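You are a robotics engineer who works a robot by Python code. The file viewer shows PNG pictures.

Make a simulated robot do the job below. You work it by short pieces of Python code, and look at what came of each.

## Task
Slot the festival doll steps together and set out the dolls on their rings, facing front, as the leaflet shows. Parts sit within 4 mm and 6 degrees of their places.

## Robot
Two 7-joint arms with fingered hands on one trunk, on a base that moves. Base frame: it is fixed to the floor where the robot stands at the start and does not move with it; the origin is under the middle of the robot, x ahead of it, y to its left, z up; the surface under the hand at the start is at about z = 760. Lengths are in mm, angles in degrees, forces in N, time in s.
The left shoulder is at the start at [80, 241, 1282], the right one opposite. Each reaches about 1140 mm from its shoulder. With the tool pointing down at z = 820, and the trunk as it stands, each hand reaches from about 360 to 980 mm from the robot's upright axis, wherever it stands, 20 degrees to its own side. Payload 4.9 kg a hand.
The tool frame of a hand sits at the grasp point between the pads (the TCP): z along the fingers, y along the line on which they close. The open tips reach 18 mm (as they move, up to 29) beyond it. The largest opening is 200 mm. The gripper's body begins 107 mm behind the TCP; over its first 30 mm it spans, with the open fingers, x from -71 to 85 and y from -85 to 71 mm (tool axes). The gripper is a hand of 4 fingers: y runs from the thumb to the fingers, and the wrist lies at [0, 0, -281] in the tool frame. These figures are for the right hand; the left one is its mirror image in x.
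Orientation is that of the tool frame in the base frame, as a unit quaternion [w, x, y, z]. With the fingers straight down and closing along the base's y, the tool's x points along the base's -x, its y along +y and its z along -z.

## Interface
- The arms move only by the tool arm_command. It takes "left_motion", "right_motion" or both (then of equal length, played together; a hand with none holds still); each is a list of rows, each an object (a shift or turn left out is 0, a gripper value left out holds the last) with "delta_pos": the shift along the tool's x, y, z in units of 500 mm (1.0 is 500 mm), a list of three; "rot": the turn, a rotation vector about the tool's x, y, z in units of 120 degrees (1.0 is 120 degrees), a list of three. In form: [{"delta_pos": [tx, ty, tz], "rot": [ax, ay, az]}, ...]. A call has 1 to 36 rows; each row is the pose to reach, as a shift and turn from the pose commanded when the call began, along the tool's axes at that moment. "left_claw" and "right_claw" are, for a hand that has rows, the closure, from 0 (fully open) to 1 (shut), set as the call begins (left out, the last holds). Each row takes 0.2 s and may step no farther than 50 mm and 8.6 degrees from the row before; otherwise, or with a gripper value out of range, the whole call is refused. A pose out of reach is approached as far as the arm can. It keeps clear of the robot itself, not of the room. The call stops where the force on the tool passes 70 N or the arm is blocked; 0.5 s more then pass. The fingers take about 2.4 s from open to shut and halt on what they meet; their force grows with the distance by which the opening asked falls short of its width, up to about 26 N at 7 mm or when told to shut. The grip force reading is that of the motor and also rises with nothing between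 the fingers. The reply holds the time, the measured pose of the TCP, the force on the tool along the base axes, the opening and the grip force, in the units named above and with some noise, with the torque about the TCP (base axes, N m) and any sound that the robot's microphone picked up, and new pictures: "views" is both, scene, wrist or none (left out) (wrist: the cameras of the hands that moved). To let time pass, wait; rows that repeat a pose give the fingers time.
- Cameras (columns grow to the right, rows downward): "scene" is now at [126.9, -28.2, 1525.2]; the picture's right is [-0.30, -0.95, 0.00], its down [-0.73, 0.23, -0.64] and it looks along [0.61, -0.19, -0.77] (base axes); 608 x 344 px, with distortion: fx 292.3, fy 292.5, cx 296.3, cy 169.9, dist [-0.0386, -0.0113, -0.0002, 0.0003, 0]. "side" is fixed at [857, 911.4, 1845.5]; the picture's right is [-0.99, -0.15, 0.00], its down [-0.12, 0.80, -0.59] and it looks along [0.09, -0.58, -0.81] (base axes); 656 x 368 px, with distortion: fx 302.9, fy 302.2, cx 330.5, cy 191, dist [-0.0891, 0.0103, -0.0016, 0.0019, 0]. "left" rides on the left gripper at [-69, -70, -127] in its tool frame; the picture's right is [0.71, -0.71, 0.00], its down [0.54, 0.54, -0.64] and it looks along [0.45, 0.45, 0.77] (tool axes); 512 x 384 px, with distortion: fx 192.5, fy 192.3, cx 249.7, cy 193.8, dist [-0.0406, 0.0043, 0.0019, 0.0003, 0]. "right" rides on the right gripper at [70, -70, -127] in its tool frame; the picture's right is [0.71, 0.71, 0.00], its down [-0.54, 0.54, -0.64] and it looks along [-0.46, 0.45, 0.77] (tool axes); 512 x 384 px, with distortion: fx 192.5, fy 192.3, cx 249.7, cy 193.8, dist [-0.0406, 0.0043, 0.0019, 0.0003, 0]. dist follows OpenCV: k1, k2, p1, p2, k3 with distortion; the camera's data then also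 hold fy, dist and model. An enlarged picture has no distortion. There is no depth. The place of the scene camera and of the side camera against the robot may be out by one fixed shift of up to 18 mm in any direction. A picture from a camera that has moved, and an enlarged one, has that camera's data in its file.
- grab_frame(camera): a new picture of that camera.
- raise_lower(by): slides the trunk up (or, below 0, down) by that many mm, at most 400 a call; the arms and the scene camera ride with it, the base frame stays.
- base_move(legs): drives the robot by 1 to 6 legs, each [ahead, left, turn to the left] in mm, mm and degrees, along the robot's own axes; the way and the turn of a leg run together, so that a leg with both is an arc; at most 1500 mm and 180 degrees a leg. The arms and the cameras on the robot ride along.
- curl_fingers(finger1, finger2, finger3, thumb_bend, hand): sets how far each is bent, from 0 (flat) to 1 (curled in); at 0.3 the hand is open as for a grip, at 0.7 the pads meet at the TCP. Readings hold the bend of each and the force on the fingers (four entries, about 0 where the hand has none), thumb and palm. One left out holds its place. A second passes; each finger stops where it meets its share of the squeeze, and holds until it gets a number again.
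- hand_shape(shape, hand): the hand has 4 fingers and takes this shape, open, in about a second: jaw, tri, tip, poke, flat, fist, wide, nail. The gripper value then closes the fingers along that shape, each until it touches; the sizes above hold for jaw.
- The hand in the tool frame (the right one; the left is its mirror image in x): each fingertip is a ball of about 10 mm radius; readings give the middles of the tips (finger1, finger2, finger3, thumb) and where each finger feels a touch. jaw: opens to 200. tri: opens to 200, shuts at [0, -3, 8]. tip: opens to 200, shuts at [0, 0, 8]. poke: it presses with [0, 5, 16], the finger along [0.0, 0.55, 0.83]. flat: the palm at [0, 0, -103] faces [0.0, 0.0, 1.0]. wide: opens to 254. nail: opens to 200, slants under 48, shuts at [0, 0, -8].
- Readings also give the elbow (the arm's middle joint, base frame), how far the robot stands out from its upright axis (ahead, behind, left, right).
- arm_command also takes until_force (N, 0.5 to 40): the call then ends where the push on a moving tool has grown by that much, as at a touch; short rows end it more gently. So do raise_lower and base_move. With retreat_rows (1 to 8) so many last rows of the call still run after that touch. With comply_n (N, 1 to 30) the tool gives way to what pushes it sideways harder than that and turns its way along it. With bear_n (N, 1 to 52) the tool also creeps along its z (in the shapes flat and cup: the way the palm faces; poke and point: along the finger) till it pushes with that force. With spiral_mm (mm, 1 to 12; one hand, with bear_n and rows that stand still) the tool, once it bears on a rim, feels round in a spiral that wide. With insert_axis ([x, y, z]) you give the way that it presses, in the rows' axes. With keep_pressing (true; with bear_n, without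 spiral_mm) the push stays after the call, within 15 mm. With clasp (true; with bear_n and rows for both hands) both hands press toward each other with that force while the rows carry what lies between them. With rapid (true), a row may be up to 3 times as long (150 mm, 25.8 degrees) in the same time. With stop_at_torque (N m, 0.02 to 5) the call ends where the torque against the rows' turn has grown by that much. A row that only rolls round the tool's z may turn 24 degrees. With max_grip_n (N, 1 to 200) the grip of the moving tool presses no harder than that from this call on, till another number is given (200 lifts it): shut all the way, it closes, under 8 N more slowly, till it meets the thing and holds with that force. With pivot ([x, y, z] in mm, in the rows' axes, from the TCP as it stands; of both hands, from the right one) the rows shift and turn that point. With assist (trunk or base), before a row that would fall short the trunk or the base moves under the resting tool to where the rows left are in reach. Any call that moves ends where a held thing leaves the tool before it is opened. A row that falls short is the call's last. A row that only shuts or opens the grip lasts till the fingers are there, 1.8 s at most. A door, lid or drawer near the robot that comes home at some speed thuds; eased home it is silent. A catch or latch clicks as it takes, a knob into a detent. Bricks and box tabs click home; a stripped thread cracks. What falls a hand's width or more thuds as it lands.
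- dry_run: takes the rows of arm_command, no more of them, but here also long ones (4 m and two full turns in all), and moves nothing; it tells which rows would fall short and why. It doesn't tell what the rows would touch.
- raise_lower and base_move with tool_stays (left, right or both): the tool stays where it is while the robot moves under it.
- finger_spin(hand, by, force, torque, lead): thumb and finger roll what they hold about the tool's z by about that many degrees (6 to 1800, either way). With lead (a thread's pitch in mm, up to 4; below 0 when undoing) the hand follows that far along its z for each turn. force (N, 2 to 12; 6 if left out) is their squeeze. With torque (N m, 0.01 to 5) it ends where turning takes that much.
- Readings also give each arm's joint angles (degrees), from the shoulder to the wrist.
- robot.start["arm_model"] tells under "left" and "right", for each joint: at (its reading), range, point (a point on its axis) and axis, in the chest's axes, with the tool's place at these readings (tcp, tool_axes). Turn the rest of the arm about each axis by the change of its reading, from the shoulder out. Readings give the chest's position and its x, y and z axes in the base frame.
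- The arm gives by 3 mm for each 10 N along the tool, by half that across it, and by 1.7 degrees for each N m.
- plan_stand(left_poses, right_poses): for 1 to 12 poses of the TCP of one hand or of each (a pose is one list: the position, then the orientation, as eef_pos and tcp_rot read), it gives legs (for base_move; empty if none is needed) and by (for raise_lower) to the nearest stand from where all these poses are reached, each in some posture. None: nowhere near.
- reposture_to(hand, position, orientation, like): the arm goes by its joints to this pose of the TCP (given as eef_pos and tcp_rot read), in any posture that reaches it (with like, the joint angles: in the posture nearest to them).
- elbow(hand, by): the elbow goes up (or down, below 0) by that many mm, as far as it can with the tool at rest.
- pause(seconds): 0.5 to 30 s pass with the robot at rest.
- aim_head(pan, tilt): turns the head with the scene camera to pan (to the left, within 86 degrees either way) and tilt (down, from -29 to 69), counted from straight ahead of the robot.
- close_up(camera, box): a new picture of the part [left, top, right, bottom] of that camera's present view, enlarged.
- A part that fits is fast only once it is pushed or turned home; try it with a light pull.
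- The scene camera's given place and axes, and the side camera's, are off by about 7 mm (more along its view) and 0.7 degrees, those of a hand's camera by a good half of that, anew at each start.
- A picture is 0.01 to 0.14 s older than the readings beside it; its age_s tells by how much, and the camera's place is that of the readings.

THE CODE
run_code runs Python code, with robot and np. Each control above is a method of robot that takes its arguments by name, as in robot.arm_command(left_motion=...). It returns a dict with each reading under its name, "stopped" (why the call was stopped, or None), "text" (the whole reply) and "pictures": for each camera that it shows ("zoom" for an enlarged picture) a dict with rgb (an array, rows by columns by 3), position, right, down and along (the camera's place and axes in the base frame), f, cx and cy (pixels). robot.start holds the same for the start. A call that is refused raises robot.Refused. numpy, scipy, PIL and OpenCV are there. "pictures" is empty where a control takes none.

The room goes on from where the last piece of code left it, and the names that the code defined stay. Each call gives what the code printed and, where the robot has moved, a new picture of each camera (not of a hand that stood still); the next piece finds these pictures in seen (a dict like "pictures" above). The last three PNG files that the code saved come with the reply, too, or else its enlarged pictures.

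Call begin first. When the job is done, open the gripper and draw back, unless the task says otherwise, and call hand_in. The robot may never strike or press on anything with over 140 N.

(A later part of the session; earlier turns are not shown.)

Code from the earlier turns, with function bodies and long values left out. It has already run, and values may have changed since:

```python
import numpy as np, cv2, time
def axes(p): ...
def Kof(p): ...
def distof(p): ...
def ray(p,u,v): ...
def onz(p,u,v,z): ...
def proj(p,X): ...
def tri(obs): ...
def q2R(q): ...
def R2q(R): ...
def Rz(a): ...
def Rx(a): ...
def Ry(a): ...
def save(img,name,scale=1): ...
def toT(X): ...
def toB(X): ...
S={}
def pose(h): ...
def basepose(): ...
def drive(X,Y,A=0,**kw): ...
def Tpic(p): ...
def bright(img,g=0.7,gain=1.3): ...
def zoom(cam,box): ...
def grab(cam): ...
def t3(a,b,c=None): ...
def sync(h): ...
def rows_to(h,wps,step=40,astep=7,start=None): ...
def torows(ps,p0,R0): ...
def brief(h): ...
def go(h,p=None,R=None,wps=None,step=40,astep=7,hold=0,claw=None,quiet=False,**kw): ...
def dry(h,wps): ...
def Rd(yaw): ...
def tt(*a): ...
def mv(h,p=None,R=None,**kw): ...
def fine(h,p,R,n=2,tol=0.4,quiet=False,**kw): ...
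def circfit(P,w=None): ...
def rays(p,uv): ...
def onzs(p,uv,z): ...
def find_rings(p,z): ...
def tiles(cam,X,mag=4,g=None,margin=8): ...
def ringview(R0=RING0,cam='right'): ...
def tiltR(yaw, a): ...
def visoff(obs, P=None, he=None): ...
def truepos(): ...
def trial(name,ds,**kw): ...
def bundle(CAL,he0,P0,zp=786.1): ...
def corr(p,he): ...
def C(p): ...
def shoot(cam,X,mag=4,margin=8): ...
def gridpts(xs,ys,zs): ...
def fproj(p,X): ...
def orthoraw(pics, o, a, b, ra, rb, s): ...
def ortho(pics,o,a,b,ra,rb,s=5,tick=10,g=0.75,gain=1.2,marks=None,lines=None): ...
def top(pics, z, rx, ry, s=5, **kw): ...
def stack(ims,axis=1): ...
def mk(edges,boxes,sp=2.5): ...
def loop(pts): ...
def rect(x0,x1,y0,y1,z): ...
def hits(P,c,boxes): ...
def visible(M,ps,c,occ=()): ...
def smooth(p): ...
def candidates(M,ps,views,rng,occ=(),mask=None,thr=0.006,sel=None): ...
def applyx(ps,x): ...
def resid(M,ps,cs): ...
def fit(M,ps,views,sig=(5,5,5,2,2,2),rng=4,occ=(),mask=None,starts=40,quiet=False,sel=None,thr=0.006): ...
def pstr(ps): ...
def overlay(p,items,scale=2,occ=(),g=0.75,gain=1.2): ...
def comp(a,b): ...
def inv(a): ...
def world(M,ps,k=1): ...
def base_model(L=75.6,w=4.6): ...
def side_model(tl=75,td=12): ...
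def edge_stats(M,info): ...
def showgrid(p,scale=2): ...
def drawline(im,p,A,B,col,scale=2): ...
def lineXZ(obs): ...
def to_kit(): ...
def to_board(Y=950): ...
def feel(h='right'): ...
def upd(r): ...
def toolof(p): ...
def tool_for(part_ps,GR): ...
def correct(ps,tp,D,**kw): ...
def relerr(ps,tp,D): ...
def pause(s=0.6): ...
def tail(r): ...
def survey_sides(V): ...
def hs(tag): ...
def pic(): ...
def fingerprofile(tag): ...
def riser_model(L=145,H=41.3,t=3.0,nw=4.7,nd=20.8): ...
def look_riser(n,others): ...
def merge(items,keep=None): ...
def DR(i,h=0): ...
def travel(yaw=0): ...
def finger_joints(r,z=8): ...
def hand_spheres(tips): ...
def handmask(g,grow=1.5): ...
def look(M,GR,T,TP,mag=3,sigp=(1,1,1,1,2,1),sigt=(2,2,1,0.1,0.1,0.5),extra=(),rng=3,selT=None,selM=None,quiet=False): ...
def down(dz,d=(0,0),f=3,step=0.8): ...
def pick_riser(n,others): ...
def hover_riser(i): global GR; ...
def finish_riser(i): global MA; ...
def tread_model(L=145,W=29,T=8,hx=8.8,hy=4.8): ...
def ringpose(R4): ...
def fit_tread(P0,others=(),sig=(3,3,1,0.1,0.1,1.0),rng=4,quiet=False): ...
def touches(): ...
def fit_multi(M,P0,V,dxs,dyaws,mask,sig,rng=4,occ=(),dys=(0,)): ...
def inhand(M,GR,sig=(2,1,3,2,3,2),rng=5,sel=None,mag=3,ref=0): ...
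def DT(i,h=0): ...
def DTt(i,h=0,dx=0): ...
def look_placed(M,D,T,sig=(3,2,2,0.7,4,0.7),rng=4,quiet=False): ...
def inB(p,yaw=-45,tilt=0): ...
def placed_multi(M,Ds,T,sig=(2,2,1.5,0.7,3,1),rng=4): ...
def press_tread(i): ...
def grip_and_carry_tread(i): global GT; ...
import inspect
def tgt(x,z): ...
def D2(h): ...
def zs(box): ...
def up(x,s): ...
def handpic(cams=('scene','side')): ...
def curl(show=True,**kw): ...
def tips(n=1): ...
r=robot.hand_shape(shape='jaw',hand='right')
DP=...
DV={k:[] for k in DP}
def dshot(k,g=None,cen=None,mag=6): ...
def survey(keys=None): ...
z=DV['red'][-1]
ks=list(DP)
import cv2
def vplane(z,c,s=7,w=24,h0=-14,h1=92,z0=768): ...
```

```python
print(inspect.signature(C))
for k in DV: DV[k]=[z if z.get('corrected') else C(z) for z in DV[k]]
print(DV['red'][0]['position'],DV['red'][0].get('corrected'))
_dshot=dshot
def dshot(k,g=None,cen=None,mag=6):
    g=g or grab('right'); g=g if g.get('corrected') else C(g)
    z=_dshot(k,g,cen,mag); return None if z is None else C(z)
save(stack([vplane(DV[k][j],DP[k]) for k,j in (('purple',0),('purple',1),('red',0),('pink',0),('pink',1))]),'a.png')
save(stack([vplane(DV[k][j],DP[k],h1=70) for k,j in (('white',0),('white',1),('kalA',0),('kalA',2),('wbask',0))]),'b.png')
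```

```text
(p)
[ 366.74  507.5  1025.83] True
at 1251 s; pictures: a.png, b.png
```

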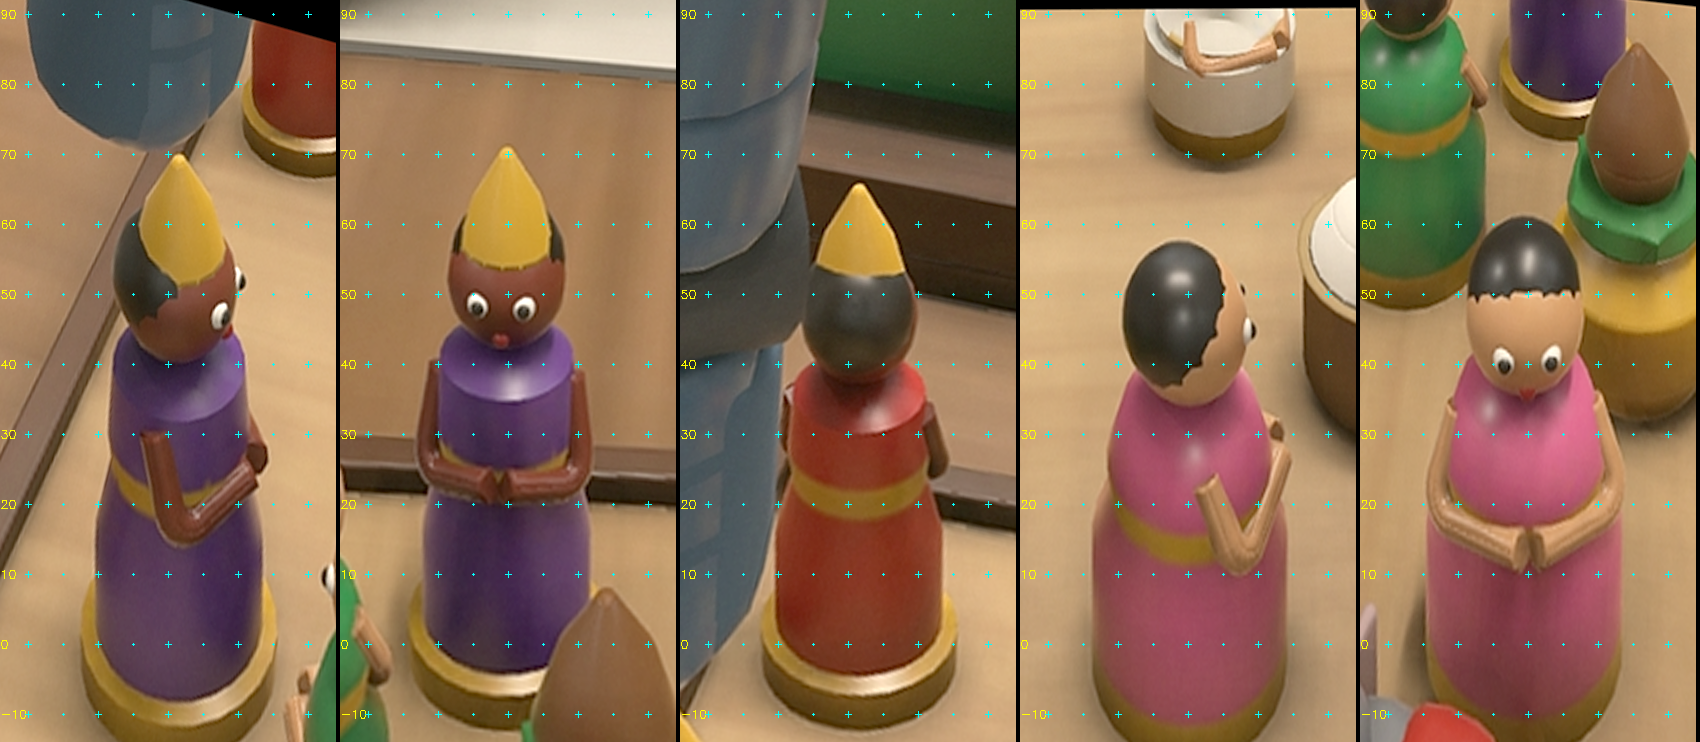

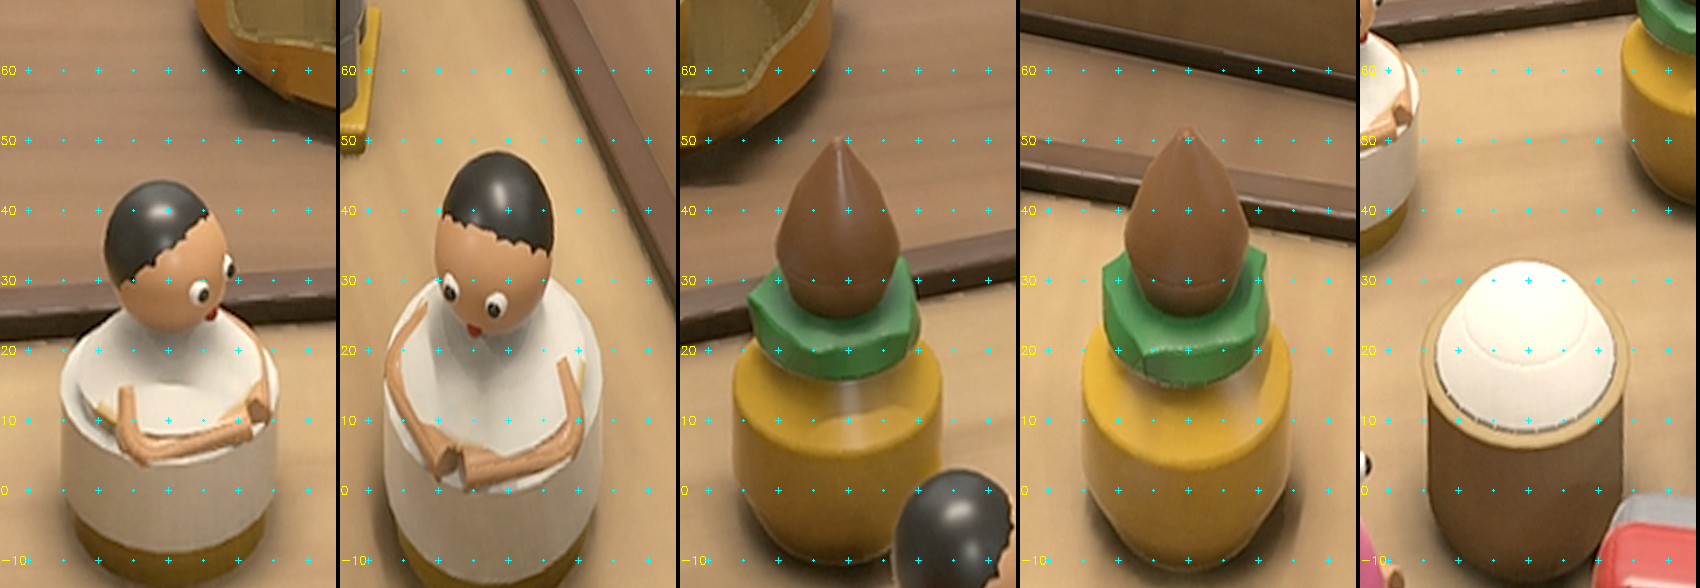

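```python
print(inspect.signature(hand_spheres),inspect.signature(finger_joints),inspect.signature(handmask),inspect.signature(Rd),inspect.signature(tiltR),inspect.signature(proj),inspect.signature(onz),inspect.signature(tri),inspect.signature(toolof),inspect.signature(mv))
T=np.array([[22,0,8],[0,22,8],[-22,0,8],[0,-22,8.]])
hs=hand_spheres(T); print(type(hs), [np.shape(x) for x in hs] if isinstance(hs,tuple) else np.shape(hs))
np.set_printoptions(linewidth=200)
print(np.array(hs[0] if isinstance(hs,tuple) else hs)[:24])
if isinstance(hs,tuple): print(hs[1][:24])
for r_ in (10,22,30,47.5): 
    try: print(r_,finger_joints(r_))
    except Exception as ex: print(ex); break
print(Rd(0),Rd(-45))
save(stack([vplane(DV[k][j],DP[k],w=30,h1=62,h0=-22) for k,j in (('eleA',0),('eleA',1),('eleB',0),('eleB',1))]),'a.png')
save(stack([top([DV['eleA'][2]],769,(655,720),(545,610),s=9),top([DV['eleA'][1]],769,(655,720),(545,610),s=9),top([DV['eleA'][0]],769,(655,720),(545,610),s=9)]),'b.png')
```

```text
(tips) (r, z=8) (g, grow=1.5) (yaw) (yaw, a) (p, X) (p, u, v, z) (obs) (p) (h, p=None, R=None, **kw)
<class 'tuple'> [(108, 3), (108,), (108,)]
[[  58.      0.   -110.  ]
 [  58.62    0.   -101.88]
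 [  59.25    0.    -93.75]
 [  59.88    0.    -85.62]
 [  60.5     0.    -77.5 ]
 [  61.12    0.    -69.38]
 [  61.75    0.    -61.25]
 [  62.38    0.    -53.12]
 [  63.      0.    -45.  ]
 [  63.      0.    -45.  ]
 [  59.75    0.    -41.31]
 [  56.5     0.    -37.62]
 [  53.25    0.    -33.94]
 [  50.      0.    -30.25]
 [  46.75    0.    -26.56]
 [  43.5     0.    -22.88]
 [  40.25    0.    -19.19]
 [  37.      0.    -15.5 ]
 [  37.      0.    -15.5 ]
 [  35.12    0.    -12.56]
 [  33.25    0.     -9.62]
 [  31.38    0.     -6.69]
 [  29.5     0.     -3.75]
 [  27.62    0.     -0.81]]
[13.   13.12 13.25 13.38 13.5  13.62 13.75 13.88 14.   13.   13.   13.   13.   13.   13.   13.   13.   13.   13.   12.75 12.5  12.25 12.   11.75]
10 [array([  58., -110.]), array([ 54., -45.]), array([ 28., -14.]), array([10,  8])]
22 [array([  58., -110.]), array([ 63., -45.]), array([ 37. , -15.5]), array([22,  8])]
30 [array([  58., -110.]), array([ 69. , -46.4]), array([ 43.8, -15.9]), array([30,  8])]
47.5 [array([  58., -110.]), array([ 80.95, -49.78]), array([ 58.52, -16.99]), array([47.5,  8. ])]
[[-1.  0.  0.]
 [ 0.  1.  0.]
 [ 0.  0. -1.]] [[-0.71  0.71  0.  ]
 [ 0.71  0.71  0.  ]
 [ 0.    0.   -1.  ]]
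at 1251 s; pictures: a.png, b.png
```

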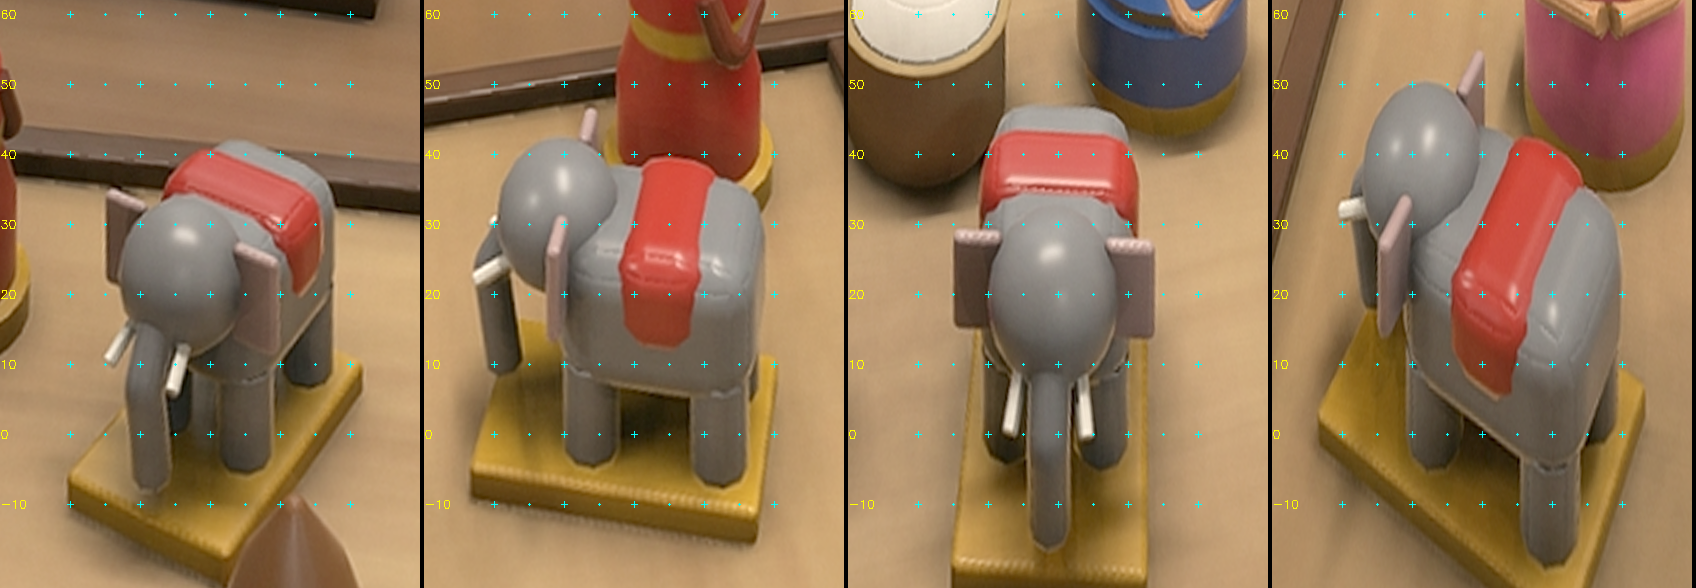

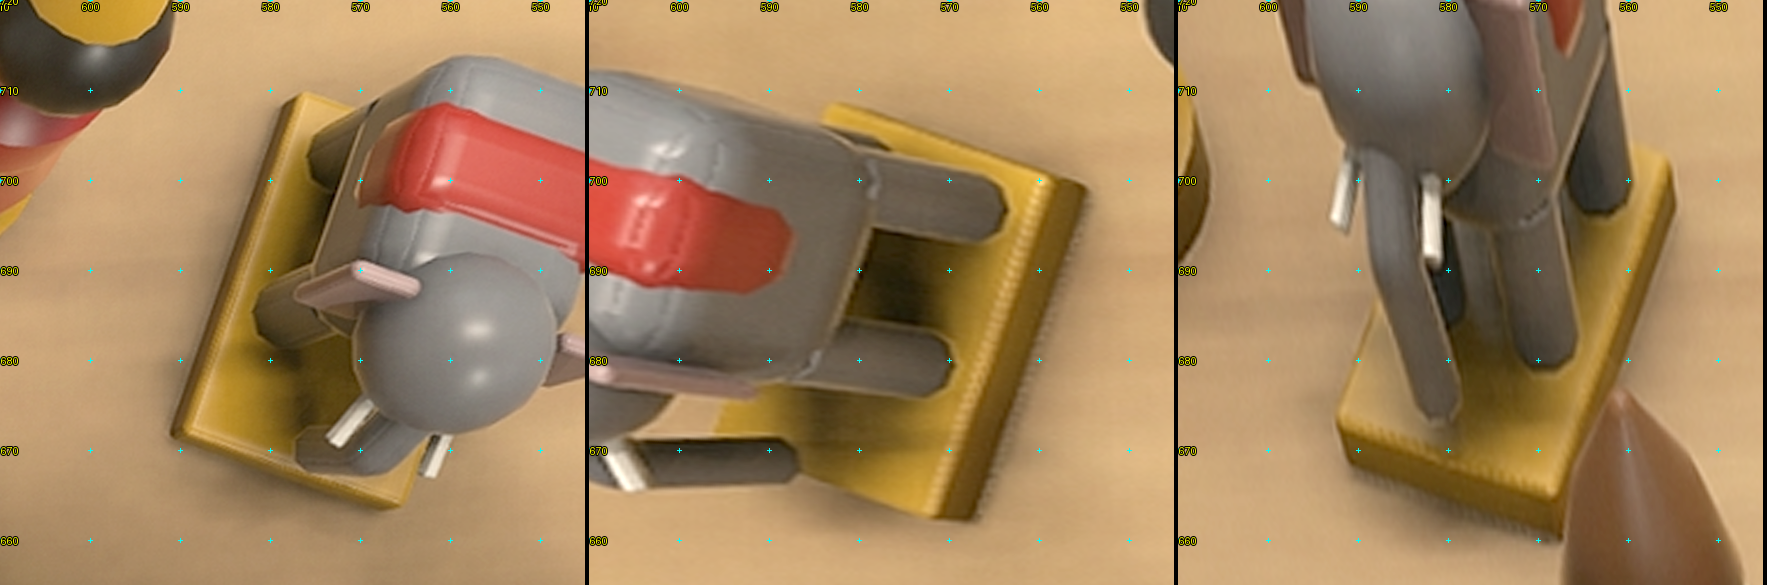

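```python
from scipy.spatial.transform import Rotation as Rot
from scipy.ndimage import map_coordinates, gaussian_filter
def sd_poly(P,prof):
    q=np.stack([np.hypot(P[...,0],P[...,1]),P[...,2]],-1); pr=np.array(prof,float)
    a=pr[:-1]; b=pr[1:]; e=b-a; w=q[...,None,:]-a
    t=np.clip((w*e).sum(-1)/(e*e).sum(-1),0,1); d=np.linalg.norm(w-t[...,None]*e,axis=-1).min(-1)
    zz=pr[:,1]+np.arange(len(pr))*1e-6
    ins=(q[...,1]>pr[0,1])&(q[...,1]<pr[-1,1])&(q[...,0]<np.interp(q[...,1],zz,pr[:,0]))
    return np.where(ins,-d,d)
def sd_prim(P,pr):
    k=pr[0]
    if k=='sor': return sd_poly(P,pr[1])
    if k=='sph': return np.linalg.norm(P-np.array(pr[1]),axis=-1)-pr[2]
    if k=='cap':
        a=np.array(pr[1],float); e=np.array(pr[2])-a; t=np.clip((P-a)@e/(e@e),0,1); return np.linalg.norm(P-a-t[...,None]*e,axis=-1)-pr[3]
    if k=='box':
        q=np.abs(P-np.array(pr[1]))-(np.array(pr[2])-pr[3]); return np.linalg.norm(np.maximum(q,0),axis=-1)+np.minimum(q.max(-1),0)-pr[3]
def sdf(Md,P): return np.min([sd_prim(P,p) for p in Md if p[0] in('sor','sph','cap','box')],0)
def unit(v): return v/np.linalg.norm(v,axis=-1,keepdims=True)
def capsil(a,b,r,c,st=1.2):
    a=np.array(a,float); b=np.array(b,float); L=np.linalg.norm(b-a); e=(b-a)/L; n=max(2,int(L/st))
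    m=a+np.linspace(0,1,n)[:,None]*(b-a); nn=unit(np.cross(e,m-c))
    return np.r_[m+r*nn,m-r*nn],np.tile(e,(2*n,1))
def dsamples(Md,c,skip=()):
    XS=[];TS=[];ID=[]
    for i,pr in enumerate(Md):
        k=pr[0]; own=True
        if i in skip: continue
        if k=='sor':
            p=np.array(pr[1],float); e=np.diff(p,axis=0); ang=np.arctan2(-e[:,0],e[:,1]); Q=[]
            for j in range(len(e)):
                n=max(1,int(np.linalg.norm(e[j])/1.2))
                for t in (np.arange(n)+.5)/n: Q.append([*(p[j]+t*e[j]),ang[j]])
            Q=np.array(Q); D=np.hypot(c[0],c[1]); ph=np.arctan2(c[1],c[0]); nr=np.cos(Q[:,2]); nz=np.sin(Q[:,2])
            cs=(nr*Q[:,0]+nz*(Q[:,1]-c[2]))/(np.where(abs(nr)<1e-6,1e-6,nr)*D); ok=abs(cs)<1; Q=Q[ok]; dp=np.arccos(cs[ok]); X=[];T=[]
            for s in(1,-1):
                f=ph+s*dp; x=np.c_[Q[:,0]*np.cos(f),Q[:,0]*np.sin(f),Q[:,1]]; n=np.c_[np.cos(Q[:,2])*np.cos(f),np.cos(Q[:,2])*np.sin(f),np.sin(Q[:,2])]
                X.append(x); T.append(unit(np.cross(n,x-c)))
            for j in range(1,len(p)-1):
                if ang[j]>ang[j-1] and p[j,0]>2:
                    f=np.linspace(0,2*np.pi,int(p[j,0]*5),endpoint=False); x=np.c_[p[j,0]*np.cos(f),p[j,0]*np.sin(f),np.full(len(f),p[j,1])]
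                    fa=lambda a:((x-c)*np.c_[np.cos(a)*np.cos(f),np.cos(a)*np.sin(f),np.full(len(f),np.sin(a))]).sum(1)
                    ok=fa(ang[j])*fa(ang[j-1])<0; X.append(x[ok]); T.append(np.c_[-np.sin(f),np.cos(f),0*f][ok])
            X=np.concatenate(X); T=np.concatenate(T)
        elif k=='sph':
            o=np.array(pr[1],float); v=unit(o-c); a=unit(np.cross(v,[0.01,0.02,1])); b=np.cross(v,a); f=np.linspace(0,2*np.pi,max(10,int(pr[2]*6)),endpoint=False)[:,None]
            X=o+pr[2]*(np.cos(f)*a+np.sin(f)*b)-v*pr[2]**2/np.linalg.norm(o-c); T=-np.sin(f)*a+np.cos(f)*b
        elif k=='cap': X,T=capsil(pr[1],pr[2],pr[3],c)
        elif k=='box':
            o=np.array(pr[1],float); h=np.array(pr[2])-pr[3]; X=[];T=[]
            for ax in range(3):
                for s1 in(1,-1):
                    for s2 in(1,-1):
                        a=np.zeros(3); a[(ax+1)%3]=s1; a[(ax+2)%3]=s2; b=a.copy(); a[ax]=-1; b[ax]=1
                        if h[ax]<0.8: continue
                        x,t=capsil(o+a*h,o+b*h,pr[3],c); X.append(x); T.append(t)
            X=np.concatenate(X); T=np.concatenate(T)
        elif k=='circ':
            f=np.linspace(0,2*np.pi,int(pr[1]*5),endpoint=False); X=np.c_[pr[1]*np.cos(f),pr[1]*np.sin(f),np.full(len(f),pr[2])]; T=np.c_[-np.sin(f),np.cos(f),0*f]; own=False
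        elif k=='line':
            a=np.array(pr[1],float); b=np.array(pr[2],float); n=int(np.linalg.norm(b-a)/1.2); X=a+np.linspace(0,1,n)[:,None]*(b-a); T=np.tile(unit(b-a),(n,1)); own=False
        if len(X)==0: continue
        if own:
            v=unit(X-c); ok=sd_prim(X[:,None]+v[:,None]*np.array([0.5,1,2,3,5,8,12,17,23,30])[None,:,None],pr).min(1)>-0.12; X=X[ok]; T=T[ok]
        XS.append(X);TS.append(T);ID.append(np.full(len(X),i))
    X=np.concatenate(XS);T=np.concatenate(TS);ID=np.concatenate(ID); v=unit(c-X)
    ok=sdf(Md,X[:,None]+v[:,None]*np.array([0,1,2,3,5,7,10,13,17,21,26,32,38,45,53,62])[None,:,None]).min(1)>-0.3
    return X[ok],T[ok],ID[ok]
def face(zh,rh=8.3): return [('sph',(0,0,zh),rh),('sph',(-7.3,3.3,zh+0.8),1.7),('sph',(-7.3,-3.3,zh+0.8),1.7)]
def arms(s,e,h,r=1.6): return [('cap',(a[0],q*a[1],a[2]),(b[0],q*b[1],b[2]),r) for q in(1,-1) for a,b in((s,e),(e,h))]
DM={}
DM['crown']=[('sor',[(0,0),(14,0),(14,4),(12,4.2),(12,17),(9.7,29),(9.6,42),(4,45),(0,45.1)])]+face(53)+[('sor',[(0,57),(6.6,57.1),(5.8,63),(0.5,72),(0,72.1)]),('circ',14,4),('circ',9.6,42)]+arms((-0.5,9.5,40),(-4.5,11,30),(-11.5,1,35))
DM['tall']=[('sor',[(0,0),(13.6,0),(14,6),(14,15),(11.5,26),(11.3,31),(9.3,38),(4,42),(0,42.1)])]+face(48.5)+arms((-0.5,10.5,36),(-5,13,26),(-13.5,1,32))
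DM['short']=[('sor',[(0,0),(13.6,0),(13.8,4),(15.5,6),(15.5,17),(13.3,17.2),(13,20),(4,28),(0,28.1)])]+face(35.5)+[('circ',15.5,17)]+arms((-0.5,11,23),(-6,13.5,18.5),(-15,1,22))
DM['kal']=[('sor',[(0,0),(9.5,0),(15,8),(15,19),(8,26),(11,27),(11.5,31.5),(7,31.6),(9,38),(6.5,46),(0.5,53),(0,53.1)]),('circ',15,19)]
DM['bask']=[('sor',[(0,0),(12.3,0),(14.6,22),(12.8,22.1),(9,28),(0,31)]),('circ',14.6,22),('circ',12.8,22.1)]
DM['ele']=[('box',(0,0,2),(20,13,2),0.6),('box',(5,0,22.5),(14,11,9.5),4),('sph',(-11,0,31),8.6)]+[('cap',(x,y,5),(x,y,14),3.7) for x in(-4,14) for y in(7,-7)]+[('box',(-8,y,28.5),(1,3.3,7.5),0.6) for y in(11,-11)]+[('cap',(-19.5,0,22),(-19.5,0,8),2.6)]+[('line',(-20,s*13,4),(20,s*13,4)) for s in(1,-1)]+[('line',(s*20,-13,4),(s*20,13,4)) for s in(1,-1)]
DK={'red':'crown','purple':'crown','pink':'tall','green':'tall','white':'short','blue':'short','kalA':'kal','kalB':'kal','wbask':'bask','obask':'bask','eleA':'ele','eleB':'ele'}
YAW0={'red':150,'purple':88,'pink':98,'green':-100,'white':50,'blue':80,'kalA':0,'kalB':0,'wbask':0,'obask':0,'eleA':-19,'eleB':-14}
DPS={k:(np.array([*DP[k],766.]),Rz(YAW0[k])) for k in DP}
def dview(Md,ps,g,occ=None,skip=()):
    c=ps[1].T@(g['position']-ps[0]); X,T,ID=dsamples(Md,c,skip); Xw=X@ps[1].T+ps[0]; ok=np.ones(len(X),bool)
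    if occ is not None: ok&=~occ(Xw,g)
    uv=proj(g,Xw); H,W=g['rgb'].shape[:2]; ok&=(uv[:,0]>3)&(uv[:,0]<W-4)&(uv[:,1]>3)&(uv[:,1]<H-4)
    return X[ok],T[ok],ID[ok]
def dover(Md,ps,g,s=2,occ=None,half=None):
    X,T,ID=dview(Md,ps,g,occ); uv=proj(g,X@ps[1].T+ps[0]); im=up(bright(g['rgb'],0.8,1.15),s).copy()
    for u in uv: cv2.circle(im,(int((u[0]+.5)*s),int((u[1]+.5)*s)),1,(0,255,255),-1)
    if len(uv) and half:
        m=((uv.min(0)+uv.max(0))/2*s).astype(int); im=np.pad(im,((half[1],)*2,(half[0],)*2,(0,0)))[m[1]:m[1]+2*half[1],m[0]:m[0]+2*half[0]]
    return np.ascontiguousarray(im[::-1,::-1])
save(stack([stack([dover(DM[DK[k]],DPS[k],DV[k][j],2,half=(150,240)) for k in('purple','pink','white','kalA','wbask','eleA')]) for j in range(3)],0),'a.png')
```

```text
at 1251 s; pictures: a.png
```

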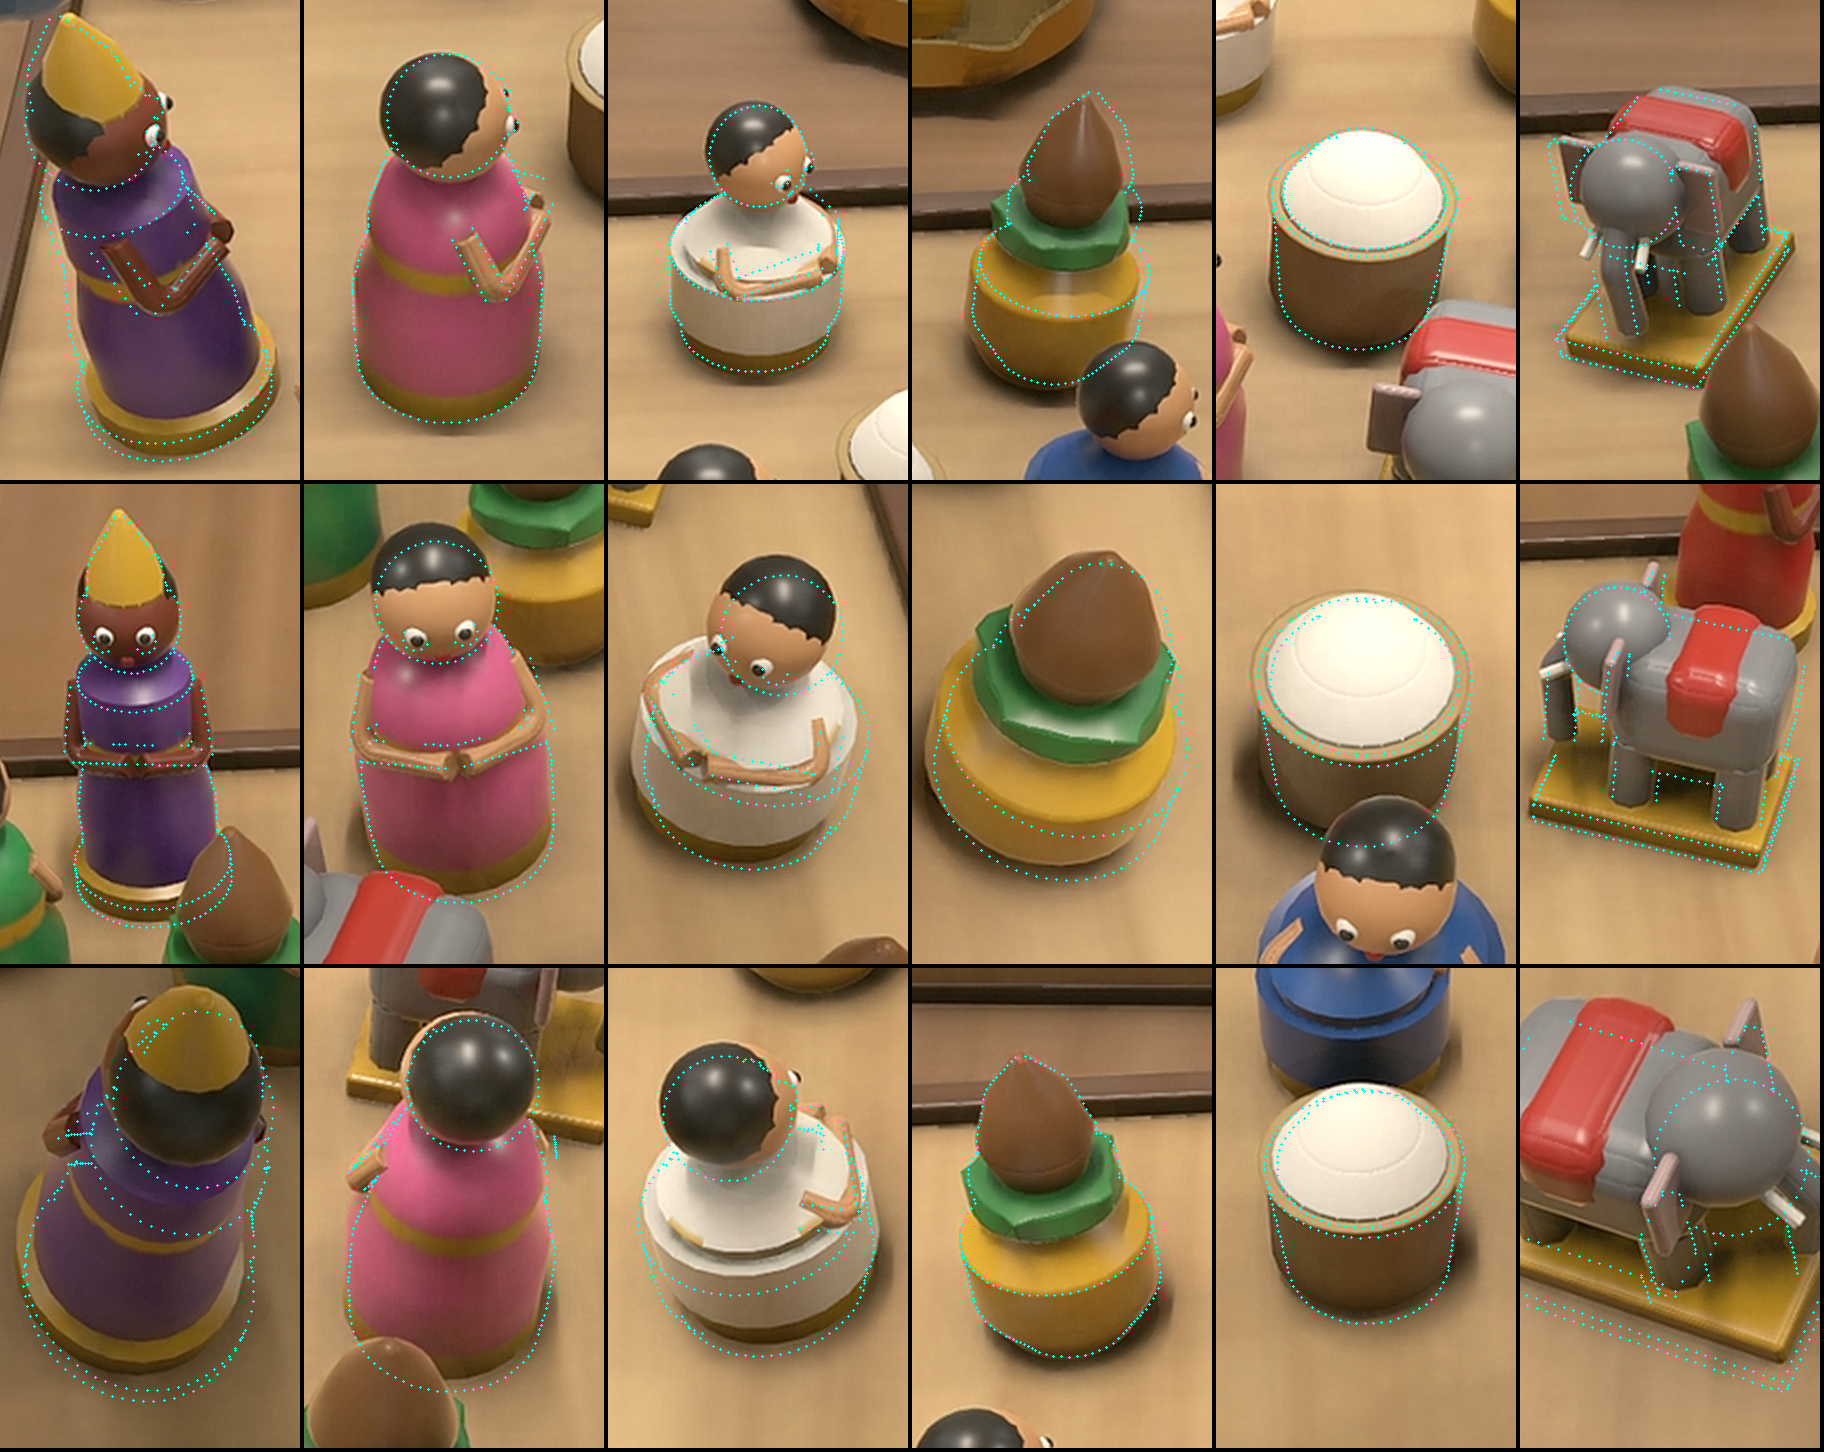

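```python
from scipy.ndimage import gaussian_filter1d
from scipy.spatial import cKDTree
def gimg(g):
    if '_G' not in g:
        im=np.sqrt(g['rgb'].astype(np.float32)/255+0.01); im=cv2.GaussianBlur(im,(0,0),0.8)
        l=im.mean(2,keepdims=True); im=l+(im-l)*2.0
        g['_G']=(cv2.Sobel(im,cv2.CV_32F,1,0,ksize=3)/8,cv2.Sobel(im,cv2.CV_32F,0,1,ksize=3)/8)
    return g['_G']
OFF=np.arange(-6,6.01,0.1)
def dprof(Md,ps,g,occ=None,skip=(),cen=(0,0,0)):
    X,T,ID=dview(Md,ps,g,occ,skip); Xw=X@ps[1].T+ps[0]; uv=proj(g,Xw); t=unit(proj(g,Xw+0.1*T@ps[1].T)-uv); n=np.c_[t[:,1],-t[:,0]]
    k=g['f']/np.mean((Xw-g['position'])@g['along'])
    P=(uv[:,None]+n[:,None]*OFF[None,:,None]*k).astype(np.float32); Gx,Gy=gimg(g)
    gx=cv2.remap(Gx,P[...,0],P[...,1],cv2.INTER_LINEAR); gy=cv2.remap(Gy,P[...,0],P[...,1],cv2.INTER_LINEAR)
    a=np.linalg.norm(gx*n[:,None,:1]+gy*n[:,None,1:],axis=-1); b=np.linalg.norm(gx*t[:,None,:1]+gy*t[:,None,1:],axis=-1)
    s=np.maximum(a-0.8*b,0); s=s/(s+0.05)
    A=[]; c0=ps[0]+ps[1]@np.array(cen,float)
    for j in range(6):
        e=np.zeros(3); e[j%3]=1
        d=0.1*e if j<3 else np.cross(e*np.radians(0.1),Xw-c0)
        A.append(((proj(g,Xw+d)-uv)*n).sum(1)/k/0.1)
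    return dict(S=s,A=np.array(A).T,uv=uv,n=n,k=k,ID=ID,X=X)
RNG=np.random.default_rng(0)
def cem(Sx,A,sig,mu0=None,blurs=(0.8,0.6,0.45,0.3,0.2,0.12,0.08,0.05,0.05),M=400,wp=0.7,s0=None):
    p=A.shape[1]; mu=np.zeros(p); pr=np.zeros(p) if mu0 is None else mu0; Cv=np.diag((np.array(sig if s0 is None else s0,float))**2); idx=np.arange(len(Sx))[None]; best=mu
    for bl in blurs:
        Sb=gaussian_filter1d(Sx,bl/0.1,axis=1,mode='nearest')
        for it in range(2):
            th=RNG.multivariate_normal(mu,Cv,M,method='cholesky'); th[0]=mu; th[1]=best
            o=np.clip((th@A.T+6)/0.1,0,len(OFF)-1.001); i=o.astype(int); f=o-i
            sc=(Sb[idx,i]*(1-f)+Sb[idx,i+1]*f).sum(1)-wp*(((th-pr)/sig)**2).sum(1)
            top_=np.argsort(-sc)[:M//10]; best=th[top_[0]]; E=th[top_]; Cv=0.25*Cv+0.75*np.cov(E.T)+1e-7*np.eye(p); mu=E.mean(0)
    return mu,sc.max()/len(Sx)
def dapply(ps,th,cen=(0,0,0)):
    c0=ps[0]+ps[1]@np.array(cen,float); dR=Rot.from_rotvec(np.radians(th[3:6])).as_matrix()
    return (c0+th[:3]+dR@(ps[0]-c0),dR@ps[1])
def dfit(Md,ps,views,sig=(2,2,1,0.05,0.05,5),occ=None,vs=0.0,skip=(),cen=(0,0,0),iters=2):
    sig=np.array(sig,float); tot=np.zeros(6); vo=np.zeros((len(views),3))
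    for it in range(iters):
        Ps=[dprof(Md,(ps[0]+vo[j],ps[1]),g,occ,skip,cen) for j,g in enumerate(views)]; Sx=np.concatenate([p['S'] for p in Ps]); A=np.concatenate([p['A'] for p in Ps]); sg=sig; m0=-tot
        if vs>0:
            B=np.zeros((len(A),3*len(Ps))); o=0
            for j,p in enumerate(Ps): B[o:o+len(p['A']),3*j:3*j+3]=p['A'][:,:3]; o+=len(p['A'])
            A=np.c_[A,B]; sg=np.r_[sig,[vs]*B.shape[1]]; m0=np.r_[-tot,-vo.ravel()]
        th,sc=cem(Sx,A,sg,m0,s0=sg*(1 if it==0 else 0.4),**({} if it==0 else dict(blurs=(0.4,0.3,0.2,0.15,0.1,0.08,0.05,0.05))))
        ps=dapply(ps,th,cen); tot+=th[:6]
        if vs>0: vo+=th[6:].reshape(-1,3)
    if vs>0: m=vo.mean(0); m[2]=0; ps=(ps[0]+m,ps[1]); vo=vo-m
    return ps,sc,vo
def yawof(R): return np.degrees(np.arctan2(R[1,0],R[0,0]))
def occ_dolls(me):
    def f(Xw,g):
        v=unit(g['position']-Xw); P=Xw[:,None]+v[:,None]*np.arange(10,110,4)[None,:,None]; o=np.zeros(len(Xw),bool)
        for k,ps in DPS.items():
            if k==me or np.linalg.norm(P[:,:,:2]-ps[0][:2],axis=-1).min()>24: continue
            o|=sdf(DM[DK[k]],(P-ps[0])@ps[1]).min(1)<1.0
        return o
    return f
import time; t0=time.time(); VO={}
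for k in DP:
    ps,sc,vo=dfit(DM[DK[k]],(DPS[k][0]*[1,1,0]+[0,0,767],DPS[k][1]),DV[k],sig=(1.5,1.5,1,0.02,0.02,4),occ=occ_dolls(k),vs=0.6,iters=3)
    DPS[k]=ps; VO[k]=vo; print(k,ps[0],'%.1f'%yawof(ps[1]),'sc %.2f'%sc,vo.ravel())
print(time.time()-t0)
def showall(keys,name): save(stack([stack([dover(DM[DK[k]],(DPS[k][0]+VO[k][j],DPS[k][1]),DV[k][j],2,half=(150,240)) for k in keys]) for j in range(3)],0),name)
showall(('purple','pink','white','kalA','wbask','eleA'),'a.png')
```

```text
red [703.26 621.06 765.59] 160.9 sc 0.39 [ 0.5   0.68  0.75 -0.68 -0.31 -0.97  0.17 -0.38 -0.21]
eleA [685.58 573.16 767.62] -19.0 sc 0.41 [-0.19  0.21 -0.4  -0.53  0.7   0.55  0.72 -0.9   0.1 ]
white [706.05 498.58 768.25] 50.0 sc 0.40 [-0.59  0.32 -0.52 -0.4   0.01  0.56  0.99 -0.33  0.34]
kalA [708.47 432.52 766.09] -0.0 sc 0.49 [-0.06  0.19 -0.74 -0.46  0.57 -0.15  0.53 -0.76  0.54]
wbask [646.8  472.31 767.  ] 0.7 sc 0.48 [-0.89  0.47 -0.77 -0.14 -0.22  0.22  1.02 -0.25  0.53]
blue [648.98 428.86 767.58] 77.9 sc 0.46 [-0.31  0.36 -0.61 -0.48  0.31  0.38  0.79 -0.67  0.4 ]
kalB [616.38 550.42 766.05] -0.2 sc 0.48 [-0.14  0.2  -0.6  -0.56  0.74  0.47  0.71 -0.93 -0.22]
pink [604.   505.72 766.53] 100.2 sc 0.42 [-0.21  0.15 -0.6  -0.48  0.59  0.11  0.69 -0.74  0.28]
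eleB [593.56 459.88 767.62] -15.1 sc 0.43 [-0.16  0.22 -0.29 -0.61  0.69  0.2   0.77 -0.91  0.32]
obask [581.67 404.66 767.19] 0.0 sc 0.50 [-0.87  0.54 -0.45 -0.34 -0.44  0.2   1.21 -0.1   0.31]
purple [597.58 605.44 767.09] 87.5 sc 0.49 [ 0.1   0.19 -0.66 -0.58  0.9   0.8   0.48 -1.09 -0.1 ]
green [573.33 566.08 766.66] -94.4 sc 0.43 [-0.24 -0.24 -0.75 -0.76  0.72  0.59  1.   -0.48  0.03]
13.563788414001465
at 1251 s; pictures: a.png
```

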